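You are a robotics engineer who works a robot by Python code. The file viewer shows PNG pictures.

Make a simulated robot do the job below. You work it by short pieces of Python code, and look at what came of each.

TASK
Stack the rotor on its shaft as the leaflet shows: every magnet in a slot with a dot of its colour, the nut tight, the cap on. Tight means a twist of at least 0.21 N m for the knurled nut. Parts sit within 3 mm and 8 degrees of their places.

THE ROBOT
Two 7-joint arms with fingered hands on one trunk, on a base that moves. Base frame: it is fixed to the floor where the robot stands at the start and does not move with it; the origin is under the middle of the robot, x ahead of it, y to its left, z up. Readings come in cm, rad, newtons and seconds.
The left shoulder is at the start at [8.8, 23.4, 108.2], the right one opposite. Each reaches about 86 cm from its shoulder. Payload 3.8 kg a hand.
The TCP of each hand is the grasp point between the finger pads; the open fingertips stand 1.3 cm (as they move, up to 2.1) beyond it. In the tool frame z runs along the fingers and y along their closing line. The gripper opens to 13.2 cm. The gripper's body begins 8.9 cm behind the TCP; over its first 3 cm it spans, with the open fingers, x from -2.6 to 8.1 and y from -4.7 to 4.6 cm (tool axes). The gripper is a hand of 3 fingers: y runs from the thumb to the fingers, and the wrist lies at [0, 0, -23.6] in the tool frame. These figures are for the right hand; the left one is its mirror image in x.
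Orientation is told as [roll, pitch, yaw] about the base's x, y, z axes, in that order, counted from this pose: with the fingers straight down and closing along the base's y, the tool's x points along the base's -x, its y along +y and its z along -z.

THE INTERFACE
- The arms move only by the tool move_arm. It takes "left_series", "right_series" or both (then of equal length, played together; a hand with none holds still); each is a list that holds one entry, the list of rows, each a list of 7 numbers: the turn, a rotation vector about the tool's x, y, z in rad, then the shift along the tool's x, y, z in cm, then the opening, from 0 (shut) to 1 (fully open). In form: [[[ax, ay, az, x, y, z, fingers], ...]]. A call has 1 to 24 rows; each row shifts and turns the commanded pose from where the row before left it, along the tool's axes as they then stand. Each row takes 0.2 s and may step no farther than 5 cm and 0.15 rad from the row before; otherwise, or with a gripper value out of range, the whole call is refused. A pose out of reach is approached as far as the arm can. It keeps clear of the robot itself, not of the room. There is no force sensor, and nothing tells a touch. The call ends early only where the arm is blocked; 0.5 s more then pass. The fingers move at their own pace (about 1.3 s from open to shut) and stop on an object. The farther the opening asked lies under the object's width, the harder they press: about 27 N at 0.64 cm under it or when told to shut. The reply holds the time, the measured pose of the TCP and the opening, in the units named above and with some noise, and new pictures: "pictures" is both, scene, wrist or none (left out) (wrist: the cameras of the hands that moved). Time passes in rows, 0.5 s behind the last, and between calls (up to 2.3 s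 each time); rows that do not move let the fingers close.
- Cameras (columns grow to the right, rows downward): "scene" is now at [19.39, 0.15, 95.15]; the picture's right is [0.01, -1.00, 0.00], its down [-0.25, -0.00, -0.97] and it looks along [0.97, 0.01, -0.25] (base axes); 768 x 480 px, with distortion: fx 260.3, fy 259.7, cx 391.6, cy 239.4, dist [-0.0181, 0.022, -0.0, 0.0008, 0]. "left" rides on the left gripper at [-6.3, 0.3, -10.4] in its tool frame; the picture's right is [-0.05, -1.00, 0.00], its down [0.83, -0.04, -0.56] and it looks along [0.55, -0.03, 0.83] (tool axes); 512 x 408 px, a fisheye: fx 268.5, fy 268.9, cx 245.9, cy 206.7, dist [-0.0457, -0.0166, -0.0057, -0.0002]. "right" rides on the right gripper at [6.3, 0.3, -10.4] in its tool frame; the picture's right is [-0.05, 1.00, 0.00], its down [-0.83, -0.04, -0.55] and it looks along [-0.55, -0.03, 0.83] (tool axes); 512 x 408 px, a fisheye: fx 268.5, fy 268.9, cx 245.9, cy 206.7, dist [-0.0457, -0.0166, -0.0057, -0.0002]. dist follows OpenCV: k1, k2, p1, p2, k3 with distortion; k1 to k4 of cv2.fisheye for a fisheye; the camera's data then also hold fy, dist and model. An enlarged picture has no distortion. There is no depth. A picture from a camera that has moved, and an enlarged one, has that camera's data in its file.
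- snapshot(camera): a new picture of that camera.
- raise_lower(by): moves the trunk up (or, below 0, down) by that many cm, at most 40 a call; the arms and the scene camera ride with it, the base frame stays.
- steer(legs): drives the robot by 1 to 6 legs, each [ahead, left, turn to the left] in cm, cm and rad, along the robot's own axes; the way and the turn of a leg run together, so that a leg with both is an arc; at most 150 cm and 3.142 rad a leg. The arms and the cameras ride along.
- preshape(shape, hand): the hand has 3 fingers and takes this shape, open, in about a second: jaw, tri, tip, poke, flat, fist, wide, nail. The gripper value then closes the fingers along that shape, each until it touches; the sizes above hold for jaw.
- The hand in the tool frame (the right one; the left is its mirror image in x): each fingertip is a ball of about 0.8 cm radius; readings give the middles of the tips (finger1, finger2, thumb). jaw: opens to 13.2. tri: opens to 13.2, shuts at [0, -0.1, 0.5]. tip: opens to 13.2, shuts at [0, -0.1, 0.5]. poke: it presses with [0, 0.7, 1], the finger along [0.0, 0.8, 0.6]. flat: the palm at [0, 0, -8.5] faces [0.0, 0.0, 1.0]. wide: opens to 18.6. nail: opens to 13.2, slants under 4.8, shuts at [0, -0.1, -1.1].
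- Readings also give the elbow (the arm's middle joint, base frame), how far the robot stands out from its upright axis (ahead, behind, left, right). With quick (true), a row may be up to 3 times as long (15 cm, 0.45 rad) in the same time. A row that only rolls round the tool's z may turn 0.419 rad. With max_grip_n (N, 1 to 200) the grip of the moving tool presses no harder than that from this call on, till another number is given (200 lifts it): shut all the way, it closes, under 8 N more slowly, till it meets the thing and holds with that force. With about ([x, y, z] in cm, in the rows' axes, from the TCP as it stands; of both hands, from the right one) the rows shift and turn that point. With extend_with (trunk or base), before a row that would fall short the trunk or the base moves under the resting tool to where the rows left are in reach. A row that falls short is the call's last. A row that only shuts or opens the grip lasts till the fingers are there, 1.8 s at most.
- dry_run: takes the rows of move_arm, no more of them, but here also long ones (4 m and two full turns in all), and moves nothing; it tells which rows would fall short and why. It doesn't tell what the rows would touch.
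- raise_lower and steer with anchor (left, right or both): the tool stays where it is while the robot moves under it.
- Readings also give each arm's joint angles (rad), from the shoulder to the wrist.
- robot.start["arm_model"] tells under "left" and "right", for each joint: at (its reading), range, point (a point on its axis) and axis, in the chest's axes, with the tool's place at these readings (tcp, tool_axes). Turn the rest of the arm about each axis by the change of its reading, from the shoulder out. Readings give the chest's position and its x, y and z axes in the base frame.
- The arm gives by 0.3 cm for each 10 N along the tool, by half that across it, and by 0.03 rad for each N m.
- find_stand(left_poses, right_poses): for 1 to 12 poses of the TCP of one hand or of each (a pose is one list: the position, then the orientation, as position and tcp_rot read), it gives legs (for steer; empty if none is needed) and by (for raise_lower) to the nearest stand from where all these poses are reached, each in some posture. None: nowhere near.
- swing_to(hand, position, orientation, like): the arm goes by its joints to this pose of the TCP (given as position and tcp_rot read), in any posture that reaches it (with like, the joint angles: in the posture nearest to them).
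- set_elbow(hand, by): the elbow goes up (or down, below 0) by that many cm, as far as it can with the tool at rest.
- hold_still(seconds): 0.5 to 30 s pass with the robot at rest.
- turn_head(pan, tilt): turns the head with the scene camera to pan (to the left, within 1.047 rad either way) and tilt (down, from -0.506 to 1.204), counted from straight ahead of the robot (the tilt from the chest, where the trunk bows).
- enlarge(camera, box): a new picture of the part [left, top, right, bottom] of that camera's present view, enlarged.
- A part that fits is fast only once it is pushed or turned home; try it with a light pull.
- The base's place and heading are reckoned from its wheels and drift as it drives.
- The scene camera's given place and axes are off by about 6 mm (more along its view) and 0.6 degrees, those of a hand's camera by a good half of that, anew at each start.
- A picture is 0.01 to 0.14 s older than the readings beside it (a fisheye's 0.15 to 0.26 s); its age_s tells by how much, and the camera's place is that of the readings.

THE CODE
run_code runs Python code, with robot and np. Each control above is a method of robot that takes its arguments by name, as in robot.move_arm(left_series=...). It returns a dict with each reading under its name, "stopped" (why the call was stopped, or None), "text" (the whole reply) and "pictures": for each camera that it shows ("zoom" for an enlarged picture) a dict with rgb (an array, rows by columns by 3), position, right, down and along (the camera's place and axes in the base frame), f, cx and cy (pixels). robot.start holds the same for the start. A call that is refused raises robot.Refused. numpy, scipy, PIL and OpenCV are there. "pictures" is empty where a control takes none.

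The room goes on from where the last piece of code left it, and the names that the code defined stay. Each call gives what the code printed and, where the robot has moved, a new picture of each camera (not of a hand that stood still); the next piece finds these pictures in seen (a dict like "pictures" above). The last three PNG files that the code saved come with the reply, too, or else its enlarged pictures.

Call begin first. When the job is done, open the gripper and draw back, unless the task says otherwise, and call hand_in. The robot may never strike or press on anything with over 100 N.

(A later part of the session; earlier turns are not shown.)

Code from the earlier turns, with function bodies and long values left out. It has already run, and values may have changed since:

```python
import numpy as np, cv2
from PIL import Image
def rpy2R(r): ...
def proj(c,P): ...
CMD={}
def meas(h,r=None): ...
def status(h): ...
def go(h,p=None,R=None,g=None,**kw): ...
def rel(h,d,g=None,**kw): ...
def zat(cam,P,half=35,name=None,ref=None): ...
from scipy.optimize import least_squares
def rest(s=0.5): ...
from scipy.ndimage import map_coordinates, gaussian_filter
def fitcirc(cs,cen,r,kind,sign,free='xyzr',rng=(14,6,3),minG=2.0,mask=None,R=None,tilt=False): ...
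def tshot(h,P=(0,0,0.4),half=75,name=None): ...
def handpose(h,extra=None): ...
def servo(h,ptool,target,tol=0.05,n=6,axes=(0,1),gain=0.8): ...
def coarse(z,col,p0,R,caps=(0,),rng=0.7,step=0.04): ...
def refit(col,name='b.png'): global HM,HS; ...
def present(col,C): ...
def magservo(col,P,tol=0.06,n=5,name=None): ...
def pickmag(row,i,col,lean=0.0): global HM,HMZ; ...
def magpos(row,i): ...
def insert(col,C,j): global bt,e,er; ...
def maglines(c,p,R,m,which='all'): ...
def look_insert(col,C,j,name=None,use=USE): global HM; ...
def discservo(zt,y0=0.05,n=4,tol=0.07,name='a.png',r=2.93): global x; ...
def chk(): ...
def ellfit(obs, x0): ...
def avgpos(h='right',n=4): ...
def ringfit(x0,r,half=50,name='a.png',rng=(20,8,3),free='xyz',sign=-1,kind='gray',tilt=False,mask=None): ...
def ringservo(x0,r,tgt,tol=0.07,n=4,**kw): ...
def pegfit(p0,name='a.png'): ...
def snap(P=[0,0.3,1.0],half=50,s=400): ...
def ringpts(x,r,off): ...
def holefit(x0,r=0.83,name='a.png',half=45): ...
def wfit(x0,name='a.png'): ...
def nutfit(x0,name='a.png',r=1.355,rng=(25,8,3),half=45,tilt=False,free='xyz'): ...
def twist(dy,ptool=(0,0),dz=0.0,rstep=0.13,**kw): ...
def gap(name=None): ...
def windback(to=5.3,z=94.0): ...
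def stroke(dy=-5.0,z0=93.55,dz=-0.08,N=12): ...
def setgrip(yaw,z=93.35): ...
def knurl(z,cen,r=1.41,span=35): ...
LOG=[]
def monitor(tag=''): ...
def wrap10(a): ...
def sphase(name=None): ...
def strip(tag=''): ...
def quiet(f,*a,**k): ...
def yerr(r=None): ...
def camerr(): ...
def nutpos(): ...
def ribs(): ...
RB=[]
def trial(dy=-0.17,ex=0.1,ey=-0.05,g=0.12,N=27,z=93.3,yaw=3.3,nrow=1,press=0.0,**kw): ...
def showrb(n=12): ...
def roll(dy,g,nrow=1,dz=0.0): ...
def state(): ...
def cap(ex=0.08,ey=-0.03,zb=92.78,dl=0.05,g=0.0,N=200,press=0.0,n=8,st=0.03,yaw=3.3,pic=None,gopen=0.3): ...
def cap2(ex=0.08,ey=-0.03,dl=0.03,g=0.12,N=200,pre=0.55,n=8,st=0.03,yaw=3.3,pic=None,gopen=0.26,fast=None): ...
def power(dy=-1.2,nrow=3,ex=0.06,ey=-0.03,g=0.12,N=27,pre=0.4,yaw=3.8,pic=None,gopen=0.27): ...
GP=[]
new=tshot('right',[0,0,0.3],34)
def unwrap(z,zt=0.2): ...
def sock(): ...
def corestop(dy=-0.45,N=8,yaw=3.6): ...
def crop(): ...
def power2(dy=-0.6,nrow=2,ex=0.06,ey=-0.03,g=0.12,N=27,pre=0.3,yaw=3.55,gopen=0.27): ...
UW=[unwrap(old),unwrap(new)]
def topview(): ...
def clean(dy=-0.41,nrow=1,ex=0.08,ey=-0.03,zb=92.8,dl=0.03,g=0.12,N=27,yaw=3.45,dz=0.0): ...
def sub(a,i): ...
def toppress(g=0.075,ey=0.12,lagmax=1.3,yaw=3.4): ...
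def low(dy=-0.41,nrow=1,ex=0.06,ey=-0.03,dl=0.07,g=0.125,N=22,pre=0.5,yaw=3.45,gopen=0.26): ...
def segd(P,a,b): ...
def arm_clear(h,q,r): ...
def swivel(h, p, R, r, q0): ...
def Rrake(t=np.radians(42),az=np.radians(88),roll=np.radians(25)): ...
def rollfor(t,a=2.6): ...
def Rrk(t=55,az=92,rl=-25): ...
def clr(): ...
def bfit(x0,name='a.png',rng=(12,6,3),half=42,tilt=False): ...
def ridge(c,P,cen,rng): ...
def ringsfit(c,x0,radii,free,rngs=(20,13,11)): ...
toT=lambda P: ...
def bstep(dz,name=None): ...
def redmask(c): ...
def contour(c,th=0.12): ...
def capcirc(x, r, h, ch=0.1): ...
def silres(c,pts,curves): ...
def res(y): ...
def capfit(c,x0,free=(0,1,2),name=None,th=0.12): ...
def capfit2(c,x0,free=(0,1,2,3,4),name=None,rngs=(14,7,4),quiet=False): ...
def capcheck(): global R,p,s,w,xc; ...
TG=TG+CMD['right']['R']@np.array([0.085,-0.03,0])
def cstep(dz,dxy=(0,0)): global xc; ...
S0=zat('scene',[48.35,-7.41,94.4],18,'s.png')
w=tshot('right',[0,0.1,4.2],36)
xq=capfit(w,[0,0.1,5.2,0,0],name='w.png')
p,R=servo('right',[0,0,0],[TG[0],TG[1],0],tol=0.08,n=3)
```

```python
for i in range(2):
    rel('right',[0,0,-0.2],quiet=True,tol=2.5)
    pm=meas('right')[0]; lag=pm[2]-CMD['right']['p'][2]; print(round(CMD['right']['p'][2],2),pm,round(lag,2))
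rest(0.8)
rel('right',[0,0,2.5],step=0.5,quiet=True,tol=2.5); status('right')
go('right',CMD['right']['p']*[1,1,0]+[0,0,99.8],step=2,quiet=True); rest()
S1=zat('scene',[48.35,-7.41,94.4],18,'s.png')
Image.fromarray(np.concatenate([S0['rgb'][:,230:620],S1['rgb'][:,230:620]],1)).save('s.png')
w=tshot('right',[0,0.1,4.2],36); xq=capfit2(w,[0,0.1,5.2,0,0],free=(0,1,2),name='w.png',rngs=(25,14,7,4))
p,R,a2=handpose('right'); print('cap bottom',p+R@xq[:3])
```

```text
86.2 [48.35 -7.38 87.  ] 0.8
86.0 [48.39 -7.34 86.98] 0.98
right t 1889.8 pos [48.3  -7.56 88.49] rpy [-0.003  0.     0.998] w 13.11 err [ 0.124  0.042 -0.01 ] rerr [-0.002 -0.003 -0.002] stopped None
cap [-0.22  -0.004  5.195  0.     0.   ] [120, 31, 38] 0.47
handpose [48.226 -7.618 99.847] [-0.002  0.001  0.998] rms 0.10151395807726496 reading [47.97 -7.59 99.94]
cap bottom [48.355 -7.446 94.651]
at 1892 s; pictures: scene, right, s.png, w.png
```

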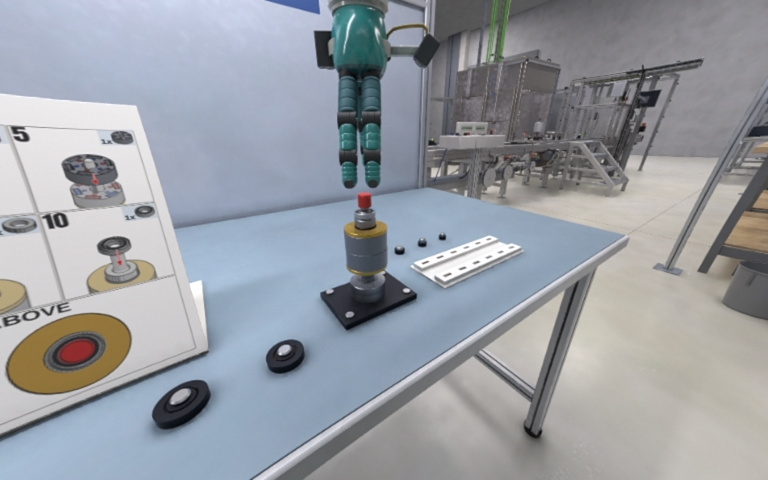

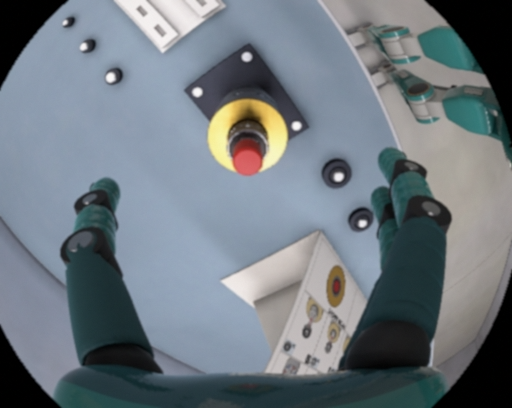

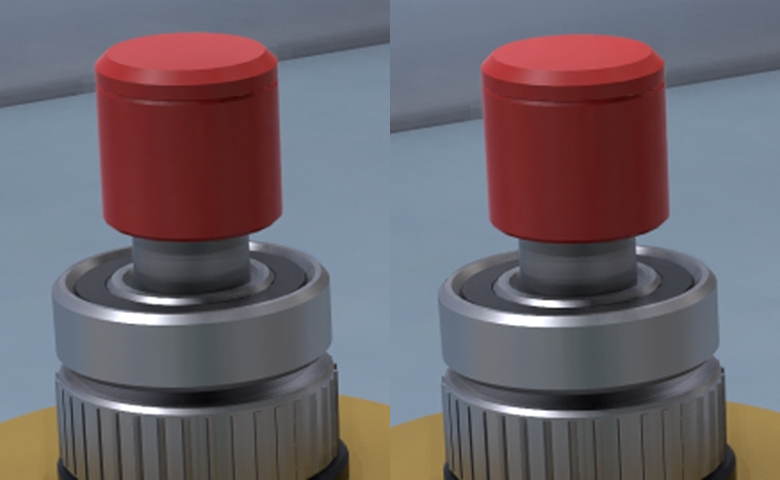

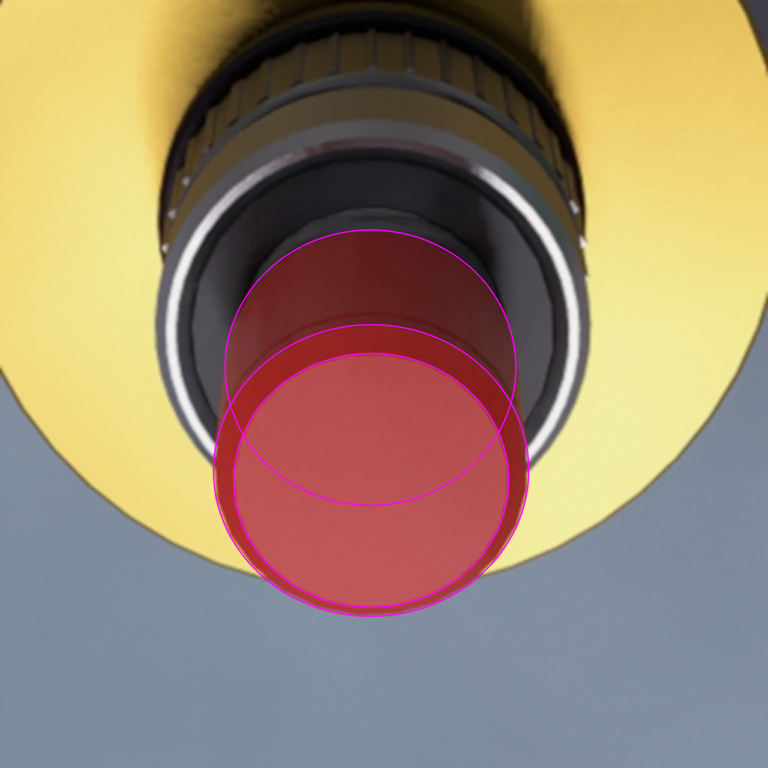

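```python
import types,linecache,re
fs=[(f.__code__.co_filename,n) for n,f in globals().items() if isinstance(f,types.FunctionType) and f.__code__.co_filename.startswith('code')]
fs.sort(key=lambda a:int(re.sub(r'\D','',a[0])))
print([(a[4:],b) for a,b in fs if int(a[4:])>150])
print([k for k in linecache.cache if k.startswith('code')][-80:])
```

```text
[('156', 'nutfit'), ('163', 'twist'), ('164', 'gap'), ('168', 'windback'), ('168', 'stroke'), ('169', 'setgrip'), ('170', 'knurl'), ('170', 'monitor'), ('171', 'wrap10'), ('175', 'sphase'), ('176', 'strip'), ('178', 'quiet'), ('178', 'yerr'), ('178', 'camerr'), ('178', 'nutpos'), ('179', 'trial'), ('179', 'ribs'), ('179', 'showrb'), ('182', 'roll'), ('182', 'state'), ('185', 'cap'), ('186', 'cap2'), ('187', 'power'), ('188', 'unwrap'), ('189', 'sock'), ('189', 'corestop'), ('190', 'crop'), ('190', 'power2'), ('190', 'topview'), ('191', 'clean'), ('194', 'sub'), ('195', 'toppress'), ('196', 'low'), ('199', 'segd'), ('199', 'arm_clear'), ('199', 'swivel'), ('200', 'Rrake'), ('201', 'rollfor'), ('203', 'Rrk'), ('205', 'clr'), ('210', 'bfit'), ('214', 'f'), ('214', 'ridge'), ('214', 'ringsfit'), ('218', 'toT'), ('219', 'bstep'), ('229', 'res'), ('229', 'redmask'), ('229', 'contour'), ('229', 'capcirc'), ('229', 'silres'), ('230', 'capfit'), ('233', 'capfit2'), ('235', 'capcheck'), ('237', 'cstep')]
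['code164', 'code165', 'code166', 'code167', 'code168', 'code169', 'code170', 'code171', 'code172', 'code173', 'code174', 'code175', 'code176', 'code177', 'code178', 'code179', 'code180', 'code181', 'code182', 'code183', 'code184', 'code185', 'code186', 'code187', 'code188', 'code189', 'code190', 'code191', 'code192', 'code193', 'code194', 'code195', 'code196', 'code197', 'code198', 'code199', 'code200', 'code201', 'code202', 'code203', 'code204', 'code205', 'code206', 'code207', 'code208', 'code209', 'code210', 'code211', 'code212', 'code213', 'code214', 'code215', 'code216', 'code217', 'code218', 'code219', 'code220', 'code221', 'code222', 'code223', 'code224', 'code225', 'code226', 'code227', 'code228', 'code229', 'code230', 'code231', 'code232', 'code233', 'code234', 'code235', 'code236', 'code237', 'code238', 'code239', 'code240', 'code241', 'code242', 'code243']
at 1892 s; pictures: none, as the robot has not moved
```

```python
print([ (round(b[0],1),round(b[1],2)) for b in RB])
for k,im in enumerate(GP):
    g=gaussian_filter(im.astype(float).mean(2),0.7)
    row=g[215:230].mean(0); d=np.gradient(row); xl=sub(-d,3+(-d[3:45]).argmax()); xr=sub(d,440+d[440:477].argmax()); xc_=int(round((xl+xr)/2))
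    col=g[:,xc_-30:xc_+30].mean(1); dv=np.gradient(col)
    bot=sub(-dv,190+(-dv[190:222]).argmax()); foot=sub(dv,245+dv[245:268].argmax()) if dv[245:268].argmax()<22 else np.nan
    print(k,'nut lower edge %.2f washer foot %.2f diff %.2f'%(bot,foot,foot-bot))
Image.fromarray(np.vstack(UW)).save('a.png')
G=[np.clip((im.astype(float)-20)*1.8,0,255).astype(np.uint8) for im in GP]
while len(G)%3: G.append(0*G[0])
Image.fromarray(np.vstack([np.hstack(G[i:i+3]) for i in range(0,len(G),3)])).save('b.png')
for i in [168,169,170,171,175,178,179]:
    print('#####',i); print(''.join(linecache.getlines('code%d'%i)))
```

```text
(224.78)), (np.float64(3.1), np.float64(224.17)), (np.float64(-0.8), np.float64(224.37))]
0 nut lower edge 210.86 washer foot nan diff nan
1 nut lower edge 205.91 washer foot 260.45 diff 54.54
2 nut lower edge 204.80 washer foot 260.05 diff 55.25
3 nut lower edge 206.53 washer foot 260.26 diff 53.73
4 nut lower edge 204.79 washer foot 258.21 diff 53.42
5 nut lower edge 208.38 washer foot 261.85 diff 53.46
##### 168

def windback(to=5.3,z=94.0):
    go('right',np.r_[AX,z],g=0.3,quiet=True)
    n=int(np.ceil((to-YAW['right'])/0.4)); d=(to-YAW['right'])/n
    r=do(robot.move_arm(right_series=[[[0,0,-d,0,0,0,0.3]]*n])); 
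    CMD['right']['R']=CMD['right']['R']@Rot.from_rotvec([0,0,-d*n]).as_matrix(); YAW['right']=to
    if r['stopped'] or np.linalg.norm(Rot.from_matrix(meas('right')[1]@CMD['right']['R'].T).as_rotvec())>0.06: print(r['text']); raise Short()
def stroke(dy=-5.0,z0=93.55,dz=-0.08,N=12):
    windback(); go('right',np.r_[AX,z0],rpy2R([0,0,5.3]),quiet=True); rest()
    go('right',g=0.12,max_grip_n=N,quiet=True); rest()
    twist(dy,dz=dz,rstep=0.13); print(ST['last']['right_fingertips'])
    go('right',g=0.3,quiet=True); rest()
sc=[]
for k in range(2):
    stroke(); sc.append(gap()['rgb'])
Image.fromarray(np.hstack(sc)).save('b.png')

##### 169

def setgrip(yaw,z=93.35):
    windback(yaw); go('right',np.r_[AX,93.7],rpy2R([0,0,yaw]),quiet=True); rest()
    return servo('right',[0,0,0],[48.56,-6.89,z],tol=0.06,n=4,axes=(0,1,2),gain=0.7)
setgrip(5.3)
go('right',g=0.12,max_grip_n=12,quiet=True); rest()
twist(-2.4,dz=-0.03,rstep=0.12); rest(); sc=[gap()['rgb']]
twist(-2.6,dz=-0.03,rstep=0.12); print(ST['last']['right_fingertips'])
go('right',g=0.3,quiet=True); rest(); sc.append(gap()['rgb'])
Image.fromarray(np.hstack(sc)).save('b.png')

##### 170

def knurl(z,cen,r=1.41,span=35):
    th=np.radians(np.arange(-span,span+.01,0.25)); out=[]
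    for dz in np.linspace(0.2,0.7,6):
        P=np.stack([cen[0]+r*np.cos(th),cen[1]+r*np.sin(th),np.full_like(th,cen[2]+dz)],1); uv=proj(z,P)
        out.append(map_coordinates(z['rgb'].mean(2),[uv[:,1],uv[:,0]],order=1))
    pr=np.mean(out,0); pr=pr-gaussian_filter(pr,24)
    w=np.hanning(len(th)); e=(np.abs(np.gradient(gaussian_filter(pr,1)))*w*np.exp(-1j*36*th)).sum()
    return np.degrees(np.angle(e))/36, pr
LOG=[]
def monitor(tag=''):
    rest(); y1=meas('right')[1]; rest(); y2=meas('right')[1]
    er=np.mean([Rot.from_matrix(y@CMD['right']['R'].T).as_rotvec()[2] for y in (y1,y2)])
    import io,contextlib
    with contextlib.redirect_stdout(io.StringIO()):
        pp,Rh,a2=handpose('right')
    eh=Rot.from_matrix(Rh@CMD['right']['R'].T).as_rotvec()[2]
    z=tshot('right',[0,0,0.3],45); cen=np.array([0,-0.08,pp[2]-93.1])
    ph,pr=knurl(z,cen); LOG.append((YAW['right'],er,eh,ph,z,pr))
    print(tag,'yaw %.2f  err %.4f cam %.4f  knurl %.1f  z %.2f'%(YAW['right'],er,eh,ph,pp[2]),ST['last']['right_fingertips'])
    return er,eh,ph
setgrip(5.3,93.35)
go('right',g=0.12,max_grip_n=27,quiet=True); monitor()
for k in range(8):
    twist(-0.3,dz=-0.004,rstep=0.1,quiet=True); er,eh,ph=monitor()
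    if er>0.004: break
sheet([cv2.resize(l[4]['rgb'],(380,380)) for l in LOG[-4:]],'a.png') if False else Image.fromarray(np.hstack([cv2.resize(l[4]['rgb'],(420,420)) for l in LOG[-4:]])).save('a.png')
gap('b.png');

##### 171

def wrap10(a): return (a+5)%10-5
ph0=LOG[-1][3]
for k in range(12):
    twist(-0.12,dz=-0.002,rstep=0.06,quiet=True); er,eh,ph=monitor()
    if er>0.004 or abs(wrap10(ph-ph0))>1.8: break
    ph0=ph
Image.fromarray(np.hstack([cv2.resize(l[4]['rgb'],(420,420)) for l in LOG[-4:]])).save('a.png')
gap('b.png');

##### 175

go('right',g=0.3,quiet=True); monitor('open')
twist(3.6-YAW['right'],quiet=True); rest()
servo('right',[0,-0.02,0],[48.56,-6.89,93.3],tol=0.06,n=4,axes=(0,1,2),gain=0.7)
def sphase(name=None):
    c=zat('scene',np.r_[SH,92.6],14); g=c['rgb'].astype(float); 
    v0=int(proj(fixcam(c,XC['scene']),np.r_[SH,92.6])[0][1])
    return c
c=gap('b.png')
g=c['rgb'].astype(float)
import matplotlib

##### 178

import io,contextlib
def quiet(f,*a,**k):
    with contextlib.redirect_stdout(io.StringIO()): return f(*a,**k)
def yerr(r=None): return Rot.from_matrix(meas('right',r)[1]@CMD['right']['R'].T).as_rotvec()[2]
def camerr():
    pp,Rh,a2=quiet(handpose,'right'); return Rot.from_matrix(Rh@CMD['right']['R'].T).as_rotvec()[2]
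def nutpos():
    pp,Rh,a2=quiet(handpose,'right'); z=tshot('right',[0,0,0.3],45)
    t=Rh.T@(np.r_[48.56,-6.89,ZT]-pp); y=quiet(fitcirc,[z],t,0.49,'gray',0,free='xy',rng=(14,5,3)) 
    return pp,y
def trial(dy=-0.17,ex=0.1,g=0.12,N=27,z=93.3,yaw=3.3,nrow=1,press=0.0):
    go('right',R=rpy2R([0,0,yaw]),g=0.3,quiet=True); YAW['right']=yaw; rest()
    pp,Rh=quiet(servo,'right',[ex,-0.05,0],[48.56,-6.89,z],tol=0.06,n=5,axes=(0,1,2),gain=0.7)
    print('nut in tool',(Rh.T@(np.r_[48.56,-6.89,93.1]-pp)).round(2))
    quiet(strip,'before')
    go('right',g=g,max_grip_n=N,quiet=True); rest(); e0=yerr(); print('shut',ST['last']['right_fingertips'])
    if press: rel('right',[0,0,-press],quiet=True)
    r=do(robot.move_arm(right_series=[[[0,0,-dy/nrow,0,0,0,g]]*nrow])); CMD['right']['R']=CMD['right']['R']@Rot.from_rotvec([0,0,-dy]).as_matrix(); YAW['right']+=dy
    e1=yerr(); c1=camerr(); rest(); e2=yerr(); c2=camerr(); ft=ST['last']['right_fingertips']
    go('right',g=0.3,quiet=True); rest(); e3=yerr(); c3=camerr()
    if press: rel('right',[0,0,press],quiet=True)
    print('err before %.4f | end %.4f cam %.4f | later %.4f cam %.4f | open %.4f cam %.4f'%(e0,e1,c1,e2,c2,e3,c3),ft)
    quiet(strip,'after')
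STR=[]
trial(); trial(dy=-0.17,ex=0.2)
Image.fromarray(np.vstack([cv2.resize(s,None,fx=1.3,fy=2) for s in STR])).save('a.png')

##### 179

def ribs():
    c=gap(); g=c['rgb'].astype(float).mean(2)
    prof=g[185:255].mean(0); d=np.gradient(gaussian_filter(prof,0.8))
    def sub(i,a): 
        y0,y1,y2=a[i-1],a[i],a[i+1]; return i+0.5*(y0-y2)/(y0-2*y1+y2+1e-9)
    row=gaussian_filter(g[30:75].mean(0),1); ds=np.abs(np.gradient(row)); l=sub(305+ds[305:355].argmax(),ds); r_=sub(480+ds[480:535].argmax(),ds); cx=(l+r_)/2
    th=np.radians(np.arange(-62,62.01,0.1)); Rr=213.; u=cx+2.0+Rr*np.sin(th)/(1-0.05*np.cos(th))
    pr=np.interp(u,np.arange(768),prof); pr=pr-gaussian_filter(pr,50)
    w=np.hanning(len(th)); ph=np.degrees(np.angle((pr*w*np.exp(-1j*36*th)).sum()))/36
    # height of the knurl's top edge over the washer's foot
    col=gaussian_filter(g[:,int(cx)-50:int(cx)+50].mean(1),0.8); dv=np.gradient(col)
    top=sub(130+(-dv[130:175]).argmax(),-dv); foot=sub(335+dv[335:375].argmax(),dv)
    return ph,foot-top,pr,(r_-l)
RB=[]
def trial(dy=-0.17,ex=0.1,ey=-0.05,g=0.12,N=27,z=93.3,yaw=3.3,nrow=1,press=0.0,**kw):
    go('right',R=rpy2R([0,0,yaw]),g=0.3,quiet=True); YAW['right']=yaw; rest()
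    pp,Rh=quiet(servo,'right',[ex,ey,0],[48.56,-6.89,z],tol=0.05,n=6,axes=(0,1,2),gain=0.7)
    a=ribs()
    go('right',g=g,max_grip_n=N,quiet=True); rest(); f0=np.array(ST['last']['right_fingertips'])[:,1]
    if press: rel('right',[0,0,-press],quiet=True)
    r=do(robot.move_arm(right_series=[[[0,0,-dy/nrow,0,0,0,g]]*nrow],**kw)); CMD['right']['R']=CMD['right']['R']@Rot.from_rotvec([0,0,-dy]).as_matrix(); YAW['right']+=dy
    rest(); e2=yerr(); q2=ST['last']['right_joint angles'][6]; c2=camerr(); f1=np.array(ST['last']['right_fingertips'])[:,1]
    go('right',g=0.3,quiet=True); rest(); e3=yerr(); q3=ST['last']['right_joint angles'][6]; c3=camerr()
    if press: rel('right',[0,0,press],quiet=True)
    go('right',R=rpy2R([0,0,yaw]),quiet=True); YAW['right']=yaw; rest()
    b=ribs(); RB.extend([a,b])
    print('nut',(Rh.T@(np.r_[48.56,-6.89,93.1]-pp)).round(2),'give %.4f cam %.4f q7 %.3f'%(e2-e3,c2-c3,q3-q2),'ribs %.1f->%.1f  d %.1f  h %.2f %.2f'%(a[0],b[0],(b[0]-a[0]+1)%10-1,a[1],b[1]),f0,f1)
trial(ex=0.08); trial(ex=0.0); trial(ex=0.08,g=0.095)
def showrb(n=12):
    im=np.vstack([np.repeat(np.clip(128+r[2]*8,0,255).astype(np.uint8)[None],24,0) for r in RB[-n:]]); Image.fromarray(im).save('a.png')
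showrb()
at 1892 s; pictures: a.png, b.png
```

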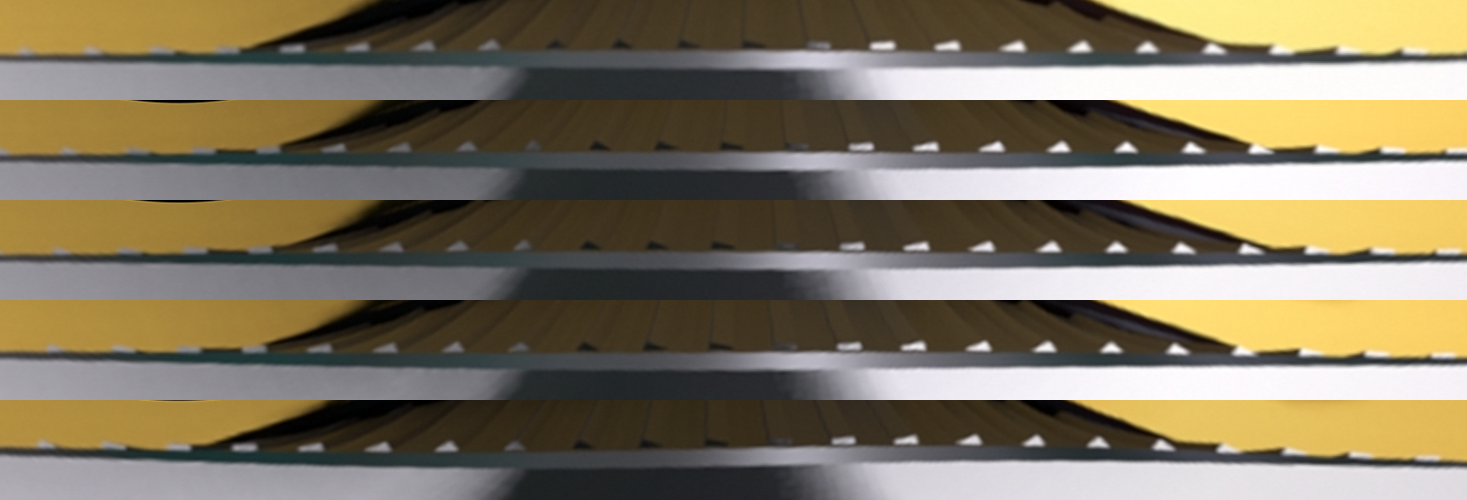

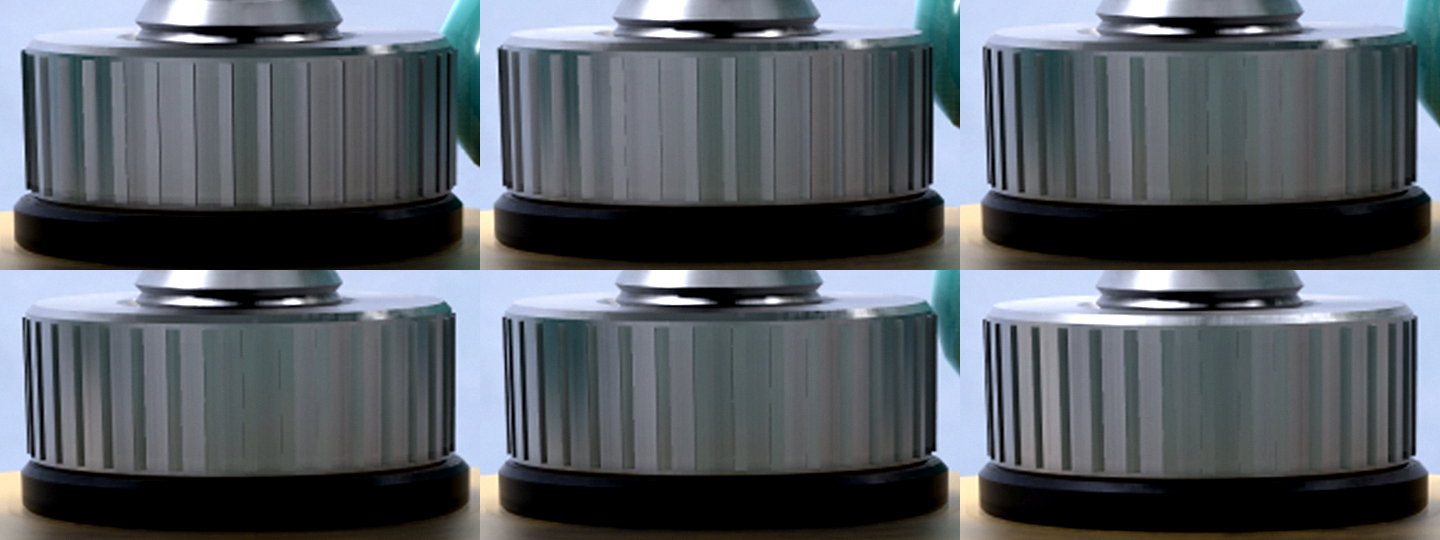

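```python
for i,l in enumerate(LOG): print(i,'yaw %.3f er %.4f cam %.4f knurl %.1f'%l[:4])
print(' '.join('%.1f'%b[0] for b in RB))
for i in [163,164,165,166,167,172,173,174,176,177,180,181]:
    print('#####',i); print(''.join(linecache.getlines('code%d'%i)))
ims=[np.array(Image.open(n+'.png').convert('RGB')) for n in ['jaw','tip','tri','nail']]
print([i.shape for i in ims]); Image.fromarray(np.vstack([np.hstack(ims[:2]),np.hstack(ims[2:])])).save('a.png')
```

```text
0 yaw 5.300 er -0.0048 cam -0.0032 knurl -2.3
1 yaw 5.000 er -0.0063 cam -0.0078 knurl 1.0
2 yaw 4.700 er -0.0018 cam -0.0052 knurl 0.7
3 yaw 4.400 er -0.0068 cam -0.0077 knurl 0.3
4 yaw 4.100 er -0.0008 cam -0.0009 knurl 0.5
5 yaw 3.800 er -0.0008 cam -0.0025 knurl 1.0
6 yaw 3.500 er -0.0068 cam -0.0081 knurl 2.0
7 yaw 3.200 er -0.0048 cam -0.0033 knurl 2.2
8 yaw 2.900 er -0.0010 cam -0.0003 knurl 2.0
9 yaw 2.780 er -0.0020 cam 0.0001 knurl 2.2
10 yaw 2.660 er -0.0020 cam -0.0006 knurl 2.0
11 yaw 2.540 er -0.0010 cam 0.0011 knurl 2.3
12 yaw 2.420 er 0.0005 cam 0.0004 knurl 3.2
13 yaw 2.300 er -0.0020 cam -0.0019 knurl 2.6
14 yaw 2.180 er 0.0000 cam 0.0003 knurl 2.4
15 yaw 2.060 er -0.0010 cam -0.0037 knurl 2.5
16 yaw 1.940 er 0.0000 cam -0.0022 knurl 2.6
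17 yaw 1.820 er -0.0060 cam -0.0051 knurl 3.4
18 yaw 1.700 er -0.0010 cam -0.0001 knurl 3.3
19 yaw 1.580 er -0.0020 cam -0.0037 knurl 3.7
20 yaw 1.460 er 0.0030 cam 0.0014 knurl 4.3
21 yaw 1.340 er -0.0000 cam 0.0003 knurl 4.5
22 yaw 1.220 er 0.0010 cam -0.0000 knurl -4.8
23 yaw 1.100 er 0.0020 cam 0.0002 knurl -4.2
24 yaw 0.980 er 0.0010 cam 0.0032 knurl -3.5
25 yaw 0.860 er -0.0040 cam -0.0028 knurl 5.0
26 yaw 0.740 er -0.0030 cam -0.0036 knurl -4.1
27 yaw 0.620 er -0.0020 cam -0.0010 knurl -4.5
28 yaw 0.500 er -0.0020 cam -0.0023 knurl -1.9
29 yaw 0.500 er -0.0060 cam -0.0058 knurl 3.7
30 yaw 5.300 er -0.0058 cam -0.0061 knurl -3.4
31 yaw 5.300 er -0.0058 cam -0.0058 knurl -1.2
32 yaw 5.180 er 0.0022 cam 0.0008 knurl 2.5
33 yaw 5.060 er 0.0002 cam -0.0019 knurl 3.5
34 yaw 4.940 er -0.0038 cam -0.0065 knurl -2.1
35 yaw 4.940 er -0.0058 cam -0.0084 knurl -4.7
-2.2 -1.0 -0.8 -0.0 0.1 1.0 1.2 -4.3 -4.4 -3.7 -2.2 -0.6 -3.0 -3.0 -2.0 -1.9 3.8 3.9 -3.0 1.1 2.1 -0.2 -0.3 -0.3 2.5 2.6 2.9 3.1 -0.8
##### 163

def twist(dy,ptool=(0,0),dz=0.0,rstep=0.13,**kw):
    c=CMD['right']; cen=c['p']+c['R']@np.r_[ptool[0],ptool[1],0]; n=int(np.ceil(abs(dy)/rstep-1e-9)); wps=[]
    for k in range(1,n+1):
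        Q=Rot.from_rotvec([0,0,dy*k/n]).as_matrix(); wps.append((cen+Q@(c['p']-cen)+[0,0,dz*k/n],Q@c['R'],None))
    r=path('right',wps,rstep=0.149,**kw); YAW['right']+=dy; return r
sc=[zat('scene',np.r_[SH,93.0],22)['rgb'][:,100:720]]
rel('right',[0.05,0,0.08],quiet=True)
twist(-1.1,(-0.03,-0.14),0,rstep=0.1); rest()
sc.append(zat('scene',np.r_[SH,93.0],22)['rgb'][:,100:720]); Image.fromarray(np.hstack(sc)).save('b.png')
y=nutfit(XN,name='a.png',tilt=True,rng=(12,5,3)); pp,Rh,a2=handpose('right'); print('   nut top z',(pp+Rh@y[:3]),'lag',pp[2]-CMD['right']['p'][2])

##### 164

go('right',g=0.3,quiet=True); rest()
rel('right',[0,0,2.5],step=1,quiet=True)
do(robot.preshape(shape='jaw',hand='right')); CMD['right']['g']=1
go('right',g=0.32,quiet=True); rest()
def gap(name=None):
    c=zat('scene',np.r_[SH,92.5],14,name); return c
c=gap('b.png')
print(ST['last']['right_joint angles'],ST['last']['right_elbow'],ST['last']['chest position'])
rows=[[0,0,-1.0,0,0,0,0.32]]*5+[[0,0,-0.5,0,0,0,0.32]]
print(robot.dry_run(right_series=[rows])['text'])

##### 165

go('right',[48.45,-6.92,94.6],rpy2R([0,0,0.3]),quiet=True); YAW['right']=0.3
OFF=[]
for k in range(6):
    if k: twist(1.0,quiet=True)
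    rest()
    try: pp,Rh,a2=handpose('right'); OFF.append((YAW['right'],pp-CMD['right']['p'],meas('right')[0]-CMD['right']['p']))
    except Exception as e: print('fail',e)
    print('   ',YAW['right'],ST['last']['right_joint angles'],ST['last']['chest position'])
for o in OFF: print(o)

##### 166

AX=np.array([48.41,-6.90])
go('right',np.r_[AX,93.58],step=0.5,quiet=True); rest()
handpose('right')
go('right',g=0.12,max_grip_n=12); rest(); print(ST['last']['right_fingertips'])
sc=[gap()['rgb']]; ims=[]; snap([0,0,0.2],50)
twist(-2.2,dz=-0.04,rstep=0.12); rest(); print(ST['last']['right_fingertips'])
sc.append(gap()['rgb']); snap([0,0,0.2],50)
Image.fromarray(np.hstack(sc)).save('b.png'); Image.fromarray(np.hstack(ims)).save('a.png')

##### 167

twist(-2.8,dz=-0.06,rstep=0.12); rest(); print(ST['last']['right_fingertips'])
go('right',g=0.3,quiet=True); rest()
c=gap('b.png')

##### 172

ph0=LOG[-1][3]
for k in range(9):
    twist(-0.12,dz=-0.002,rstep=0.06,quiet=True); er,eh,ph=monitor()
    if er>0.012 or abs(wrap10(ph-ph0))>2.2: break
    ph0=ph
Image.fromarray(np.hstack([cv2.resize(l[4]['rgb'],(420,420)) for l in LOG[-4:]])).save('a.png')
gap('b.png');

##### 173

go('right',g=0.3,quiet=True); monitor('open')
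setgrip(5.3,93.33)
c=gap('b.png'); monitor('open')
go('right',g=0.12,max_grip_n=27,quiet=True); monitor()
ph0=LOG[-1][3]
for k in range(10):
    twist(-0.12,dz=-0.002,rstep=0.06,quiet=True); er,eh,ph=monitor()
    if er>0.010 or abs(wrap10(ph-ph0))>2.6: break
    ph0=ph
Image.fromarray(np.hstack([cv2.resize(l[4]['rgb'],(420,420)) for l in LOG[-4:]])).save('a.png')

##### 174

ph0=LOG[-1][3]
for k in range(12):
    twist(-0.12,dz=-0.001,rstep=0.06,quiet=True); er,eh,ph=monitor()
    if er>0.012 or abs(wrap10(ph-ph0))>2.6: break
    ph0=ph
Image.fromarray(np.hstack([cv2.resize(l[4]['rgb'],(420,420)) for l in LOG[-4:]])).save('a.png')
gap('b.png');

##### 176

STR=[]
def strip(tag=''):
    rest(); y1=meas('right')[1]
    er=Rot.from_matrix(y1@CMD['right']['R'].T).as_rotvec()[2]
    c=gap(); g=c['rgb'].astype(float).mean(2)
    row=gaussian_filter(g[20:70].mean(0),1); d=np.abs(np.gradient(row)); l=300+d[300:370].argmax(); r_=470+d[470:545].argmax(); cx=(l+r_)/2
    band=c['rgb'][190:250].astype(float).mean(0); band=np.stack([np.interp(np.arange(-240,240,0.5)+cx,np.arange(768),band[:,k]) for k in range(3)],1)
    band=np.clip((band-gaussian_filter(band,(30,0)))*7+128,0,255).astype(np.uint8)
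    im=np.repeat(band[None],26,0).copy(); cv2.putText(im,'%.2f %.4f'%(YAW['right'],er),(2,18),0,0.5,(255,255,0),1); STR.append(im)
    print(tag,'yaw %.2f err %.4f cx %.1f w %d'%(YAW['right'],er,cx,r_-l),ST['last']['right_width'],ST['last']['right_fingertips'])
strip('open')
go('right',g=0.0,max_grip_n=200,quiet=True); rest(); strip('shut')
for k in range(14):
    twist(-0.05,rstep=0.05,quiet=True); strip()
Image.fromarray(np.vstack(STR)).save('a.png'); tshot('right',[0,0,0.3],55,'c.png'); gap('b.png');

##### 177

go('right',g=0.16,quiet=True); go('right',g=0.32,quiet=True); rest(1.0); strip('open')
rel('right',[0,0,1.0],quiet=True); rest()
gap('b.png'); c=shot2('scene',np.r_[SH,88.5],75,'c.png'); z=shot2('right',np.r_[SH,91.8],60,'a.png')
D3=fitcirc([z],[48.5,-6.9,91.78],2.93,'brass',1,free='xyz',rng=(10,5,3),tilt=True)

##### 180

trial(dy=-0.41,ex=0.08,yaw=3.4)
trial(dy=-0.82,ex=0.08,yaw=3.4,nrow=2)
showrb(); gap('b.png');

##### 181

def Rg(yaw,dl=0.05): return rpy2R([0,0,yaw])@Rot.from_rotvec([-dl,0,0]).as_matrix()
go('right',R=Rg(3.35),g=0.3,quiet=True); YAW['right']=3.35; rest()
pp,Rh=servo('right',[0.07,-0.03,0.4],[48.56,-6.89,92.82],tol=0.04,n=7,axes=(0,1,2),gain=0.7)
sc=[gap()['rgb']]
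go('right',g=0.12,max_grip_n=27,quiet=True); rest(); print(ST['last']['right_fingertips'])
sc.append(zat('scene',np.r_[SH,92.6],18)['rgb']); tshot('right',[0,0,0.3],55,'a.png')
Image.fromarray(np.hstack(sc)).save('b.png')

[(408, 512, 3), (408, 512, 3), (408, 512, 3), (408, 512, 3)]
at 1892 s; pictures: a.png
```

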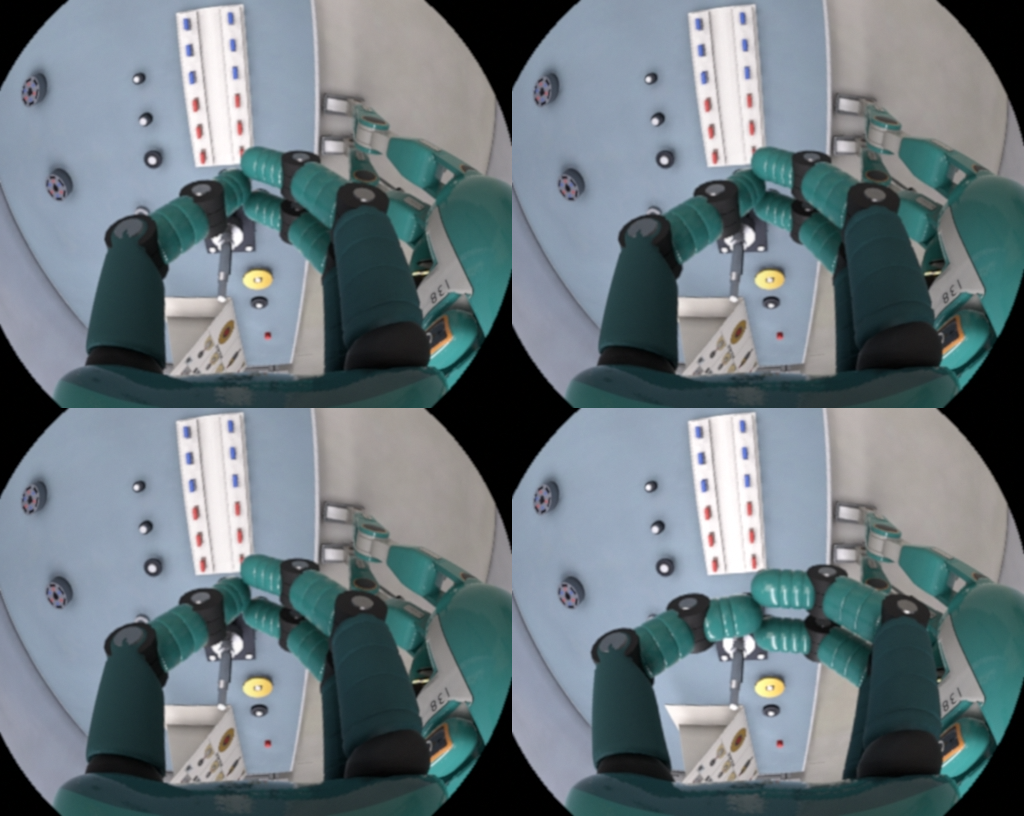

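```python
print(' '.join('%.1f/%.1f'%(b[0],b[1]) for b in RB))
cols=[]
for k,im in enumerate(GP):
    g=gaussian_filter(im.astype(float).mean(2),0.7)
    row=g[100:160].mean(0); d=np.abs(np.gradient(row))
    xc_=240
    col=g[:,xc_-25:xc_+25].mean(1); cols.append(col)
    dv=np.gradient(col)
    ex=[(round(sub(np.abs(dv),i),1),int(round(dv[i]))) for i in range(2,266) if abs(dv[i])>2.5 and abs(dv[i])>=abs(dv[i-1]) and abs(dv[i])>abs(dv[i+1])]
    print(k,[(float(a),b) for a,b in ex])
Image.fromarray(np.hstack([cv2.resize(np.clip((im[:90,200:280].astype(float)-20)*1.4,0,255).astype(np.uint8),None,fx=3,fy=6,interpolation=cv2.INTER_CUBIC) for im in GP])).save('a.png')
Image.fromarray(np.vstack([np.hstack([LOG[i][4]['rgb'] for i in (8,19,29)]),np.hstack([LOG[31][4]['rgb'],LOG[35][4]['rgb'],new['rgb']])])).save('b.png')
```

```text
-2.2/224.0 -1.0/224.7 -0.8/224.1 -0.0/225.9 0.1/224.4 1.0/224.6 1.2/223.9 -4.3/224.0 -4.4/223.9 -3.7/210.2 -2.2/224.9 -0.6/224.6 -3.0/225.4 -3.0/224.6 -2.0/224.5 -1.9/224.5 3.8/224.8 3.9/225.2 -3.0/224.2 1.1/226.6 2.1/225.2 -0.2/224.2 -0.3/223.8 -0.3/207.6 2.5/225.7 2.6/225.5 2.9/224.8 3.1/224.2 -0.8/224.4
0 [(25.3, -24), (37.0, 12), (42.0, -9), (45.3, 3), (48.8, 3), (57.3, 6), (203.1, -4), (210.9, -11), (214.6, 4), (217.8, -4)]
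1 [(19.6, -21), (32.4, 12), (36.0, -7), (38.8, 4), (51.1, 6), (205.9, -11), (260.4, 7)]
2 [(16.8, -25), (28.1, 11), (33.8, -16), (37.4, 9), (42.6, 3), (51.1, 6), (204.8, -13), (260.2, 6)]
3 [(18.7, -22), (30.5, 13), (35.4, -15), (38.9, 10), (44.7, 4), (53.2, 6), (206.6, -13), (260.3, 7)]
4 [(17.0, -28), (29.7, 11), (34.0, -21), (37.4, 10), (51.1, 6), (204.8, -13), (258.2, 7)]
5 [(20.3, -22), (32.6, 18), (37.2, -22), (40.5, 18), (45.3, 8), (54.9, -8), (208.4, -12), (261.9, 11)]
at 1892 s; pictures: a.png, b.png
```

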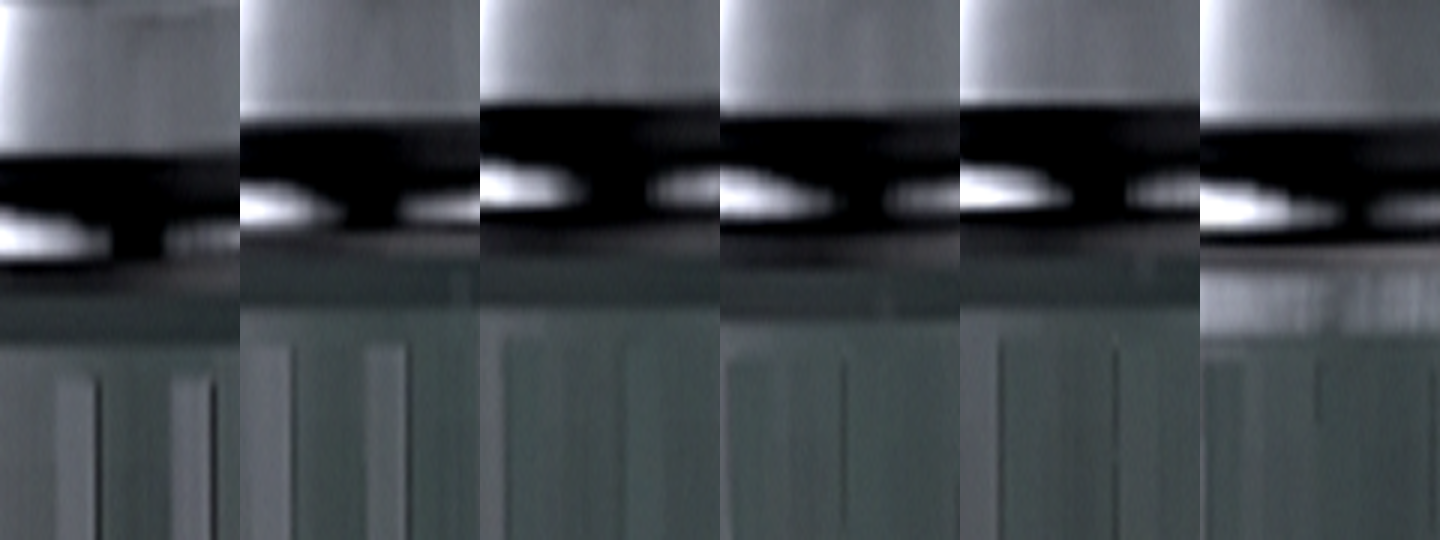

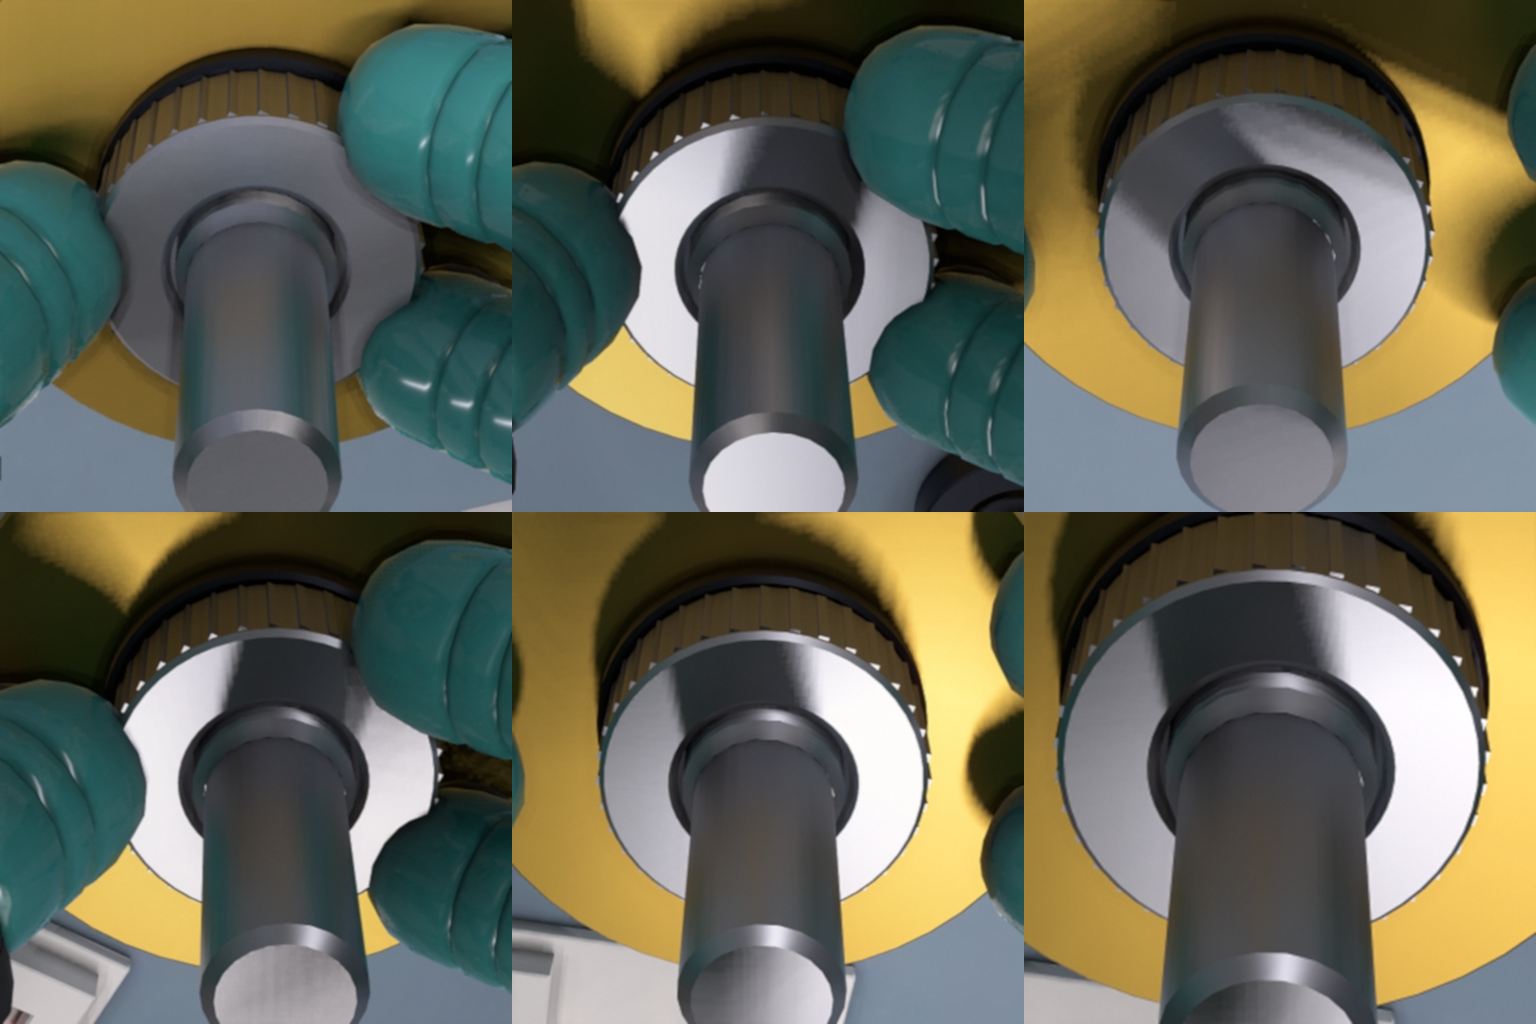

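```python
def facets(z,zt,r,name=None,lim=100):
    y=quiet(fitcirc,[z],[0,0,zt],r,'gray',0,free='xyr',rng=(22,8,4),mask=lambda c,e,P:P[0]>-0.1)
    th=np.radians(np.arange(-lim,lim,0.5)); rr=np.linspace(y[3]-0.04,y[3]+0.04,81)
    P=np.stack([y[0]+rr[:,None]*np.cos(th),y[1]+rr[:,None]*np.sin(th),np.full((81,len(th)),zt)],-1)
    uv=proj(z,P.reshape(-1,3)).reshape(81,-1,2)
    g=gaussian_filter(z['rgb'].astype(float).mean(2),0.6); U=map_coordinates(g,[uv[...,1],uv[...,0]],order=3,mode='nearest')
    d=np.gradient(U,axis=0)**2; ok=(uv[...,1].max(0)<508)
    k=np.clip(d-0.3*d.max(0),0,None); e=(k*rr[:,None]).sum(0)/k.sum(0); wt=np.sqrt(d.max(0)); wt=np.clip(wt/np.percentile(wt,70),0,1)**2*ok
    e=e-gaussian_filter(e*wt,25)/gaussian_filter(wt,25); e=np.clip(e,-0.005,0.005)
    out=[]
    for N in (16,20,24,28,32,36,40,48):
        c=(e*wt*np.exp(-1j*N*th)).sum()/wt.sum()*2; out.append('%d: %.4f @%.1f'%(N,abs(c),-np.degrees(np.angle(c))/N))
    print(name,y.round(3),' | '.join(out)); return np.clip(U,0,255).astype(np.uint8)
ims=[]
for nm,z in [('log34',LOG[34][4]),('log35',LOG[35][4]),('new',new)]:
    ims.append(facets(z,0.2-2.98,0.49,nm+' shaft'))
for nm,z in [('log34',LOG[34][4]),('log35',LOG[35][4]),('new',new)]:
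    ims.append(facets(z,0.2,1.36,nm+' nut'))
Image.fromarray(cv2.resize(np.vstack(ims),None,fx=3,fy=1.5)).save('a.png')
```

```text
log34 shaft [-0.028  0.077 -2.78   0.52 ] 16: 0.0022 @0.3 | 20: 0.0007 @3.3 | 24: 0.0009 @7.4 | 28: 0.0008 @-6.1 | 32: 0.0003 @-5.1 | 36: 0.0004 @-0.4 | 40: 0.0006 @0.2 | 48: 0.0001 @-2.1
log35 shaft [-0.067 -0.074 -2.78   0.52 ] 16: 0.0014 @-8.2 | 20: 0.0006 @-4.9 | 24: 0.0009 @-2.9 | 28: 0.0006 @-6.2 | 32: 0.0003 @-0.5 | 36: 0.0001 @-0.8 | 40: 0.0001 @1.1 | 48: 0.0003 @-3.4
new shaft [ 0.057 -0.067 -2.78   0.486] 16: 0.0006 @-7.3 | 20: 0.0003 @6.5 | 24: 0.0015 @-3.3 | 28: 0.0007 @2.1 | 32: 0.0006 @-0.7 | 36: 0.0004 @2.4 | 40: 0.0005 @3.1 | 48: 0.0005 @-3.2
log34 nut [-0.11   0.1    0.2    1.352] 16: 0.0006 @-0.3 | 20: 0.0005 @3.6 | 24: 0.0014 @7.2 | 28: 0.0012 @-6.4 | 32: 0.0011 @-3.8 | 36: 0.0019 @4.1 | 40: 0.0007 @-3.9 | 48: 0.0004 @0.6
log35 nut [-0.067 -0.033  0.2    1.348] 16: 0.0004 @5.2 | 20: 0.0005 @5.3 | 24: 0.0008 @4.2 | 28: 0.0011 @3.4 | 32: 0.0011 @3.1 | 36: 0.0009 @2.8 | 40: 0.0004 @2.6 | 48: 0.0006 @3.0
new nut [ 0.054 -0.051  0.2    1.348] 16: 0.0003 @7.1 | 20: 0.0002 @-7.4 | 24: 0.0003 @-3.1 | 28: 0.0008 @-2.2 | 32: 0.0010 @-1.7 | 36: 0.0011 @-1.3 | 40: 0.0009 @-0.8 | 48: 0.0013 @-0.4
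at 1892 s; pictures: a.png
```

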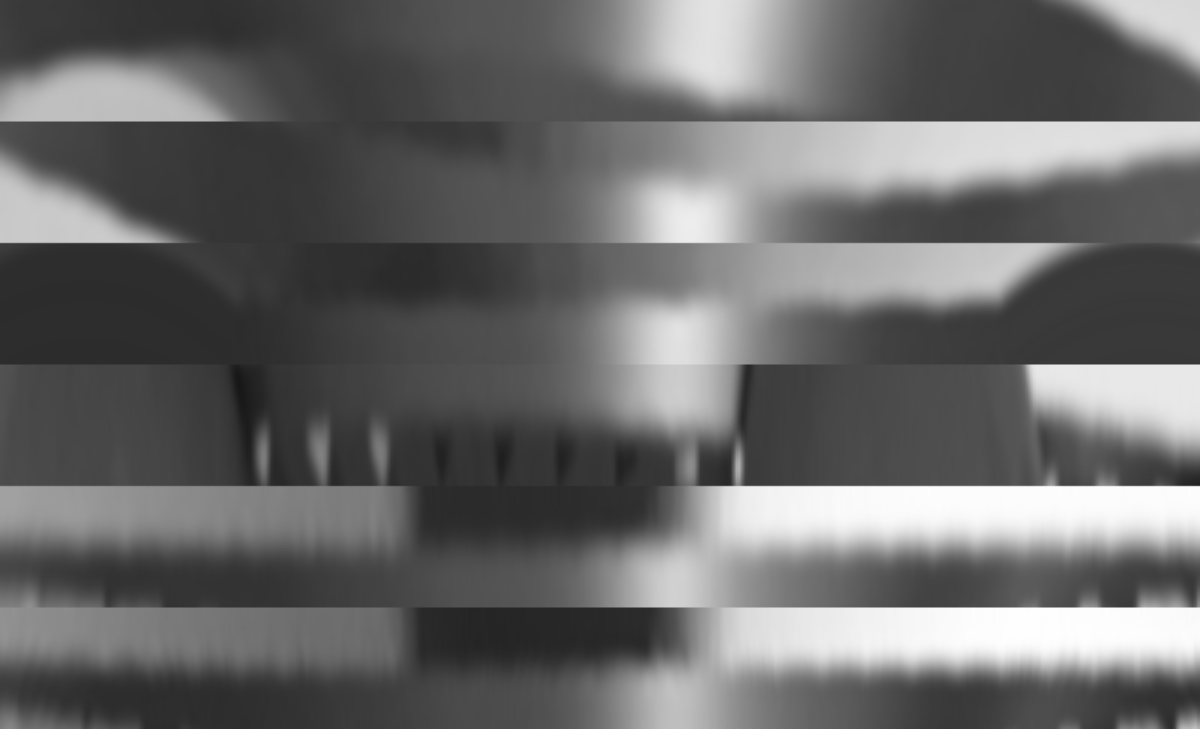

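```python
def polyfit(z,zt,cen,name):
    g=gaussian_filter(z['rgb'].astype(float).mean(2),0.6)
    th=np.radians(np.arange(-120,120,0.5)); c=np.array(cen,float); r0=0.49
    for rg in (0.06,0.03,0.02):
        rr=np.linspace(r0-rg,r0+rg,61)
        P=np.stack([c[0]+rr[:,None]*np.cos(th),c[1]+rr[:,None]*np.sin(th),np.full((61,len(th)),zt)],-1)
        uv=proj(z,P.reshape(-1,3)).reshape(61,-1,2); U=map_coordinates(g,[uv[...,1],uv[...,0]],order=3,mode='nearest')
        d=np.abs(np.gradient(U,axis=0)); con=np.abs(U[:5].mean(0)-U[-5:].mean(0)); ok=(uv[...,1].max(0)<508)&(con>22)&(d.argmax(0)>4)&(d.argmax(0)<56)
        k=np.clip(d-0.4*d.max(0),0,None); e=(k*rr[:,None]).sum(0)/(k.sum(0)+1e-9)
        Q=(c+e[:,None]*np.stack([np.cos(th),np.sin(th)],1))[ok]
        s=least_squares(lambda y:np.linalg.norm(Q-y[:2],axis=1)-y[2],np.r_[c,r0],loss='cauchy',f_scale=0.004); c=s.x[:2]; r0=s.x[2]
    best=[]
    for ph in np.arange(-7.5,7.5,0.25):
        def res(y):
            v=Q-y[:2]; a=np.arctan2(v[:,1],v[:,0])-np.radians(ph); a=(a%(np.pi/12))-np.pi/24
            return np.linalg.norm(v,axis=1)*np.cos(a)-y[2]+y[3]*np.cos(2*np.arctan2(v[:,1],v[:,0]))*0
        s=least_squares(res,np.r_[c,r0,0],loss='cauchy',f_scale=0.002); best.append((s.cost,ph,s.x[:3].round(3)))
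    best.sort(key=lambda b:b[0]); print(name,len(Q),'vertex phase',best[0][1],best[0][2],'cost ratio %.2f'%(best[-1][0]/best[0][0]))
polyfit(LOG[35][4],-2.78,[-0.03,-0.05],'first stop')
polyfit(LOG[31][4],-2.78,[-0.03,-0.05],'log31 (hand yaw 5.30, expect +20.6 deg mod 15)')
polyfit(LOG[30][4],-2.78,[-0.03,-0.05],'log30 (same)')
polyfit(new,-2.78,[0.057,-0.067],'after hard strokes')
```

```text
first stop 301 vertex phase -1.25 [-0.03  -0.046  0.479] cost ratio 4.85
log31 (hand yaw 5.30, expect +20.6 deg mod 15) 6 vertex phase -5.0 [-23.69    4.056  24.413] cost ratio 5.61
log30 (same) 442 vertex phase 4.5 [ 0.042 -0.065  0.477] cost ratio 4.36
after hard strokes 166 vertex phase -3.25 [ 0.056 -0.067  0.485] cost ratio 4.84
at 1892 s; pictures: none, as the robot has not moved
```

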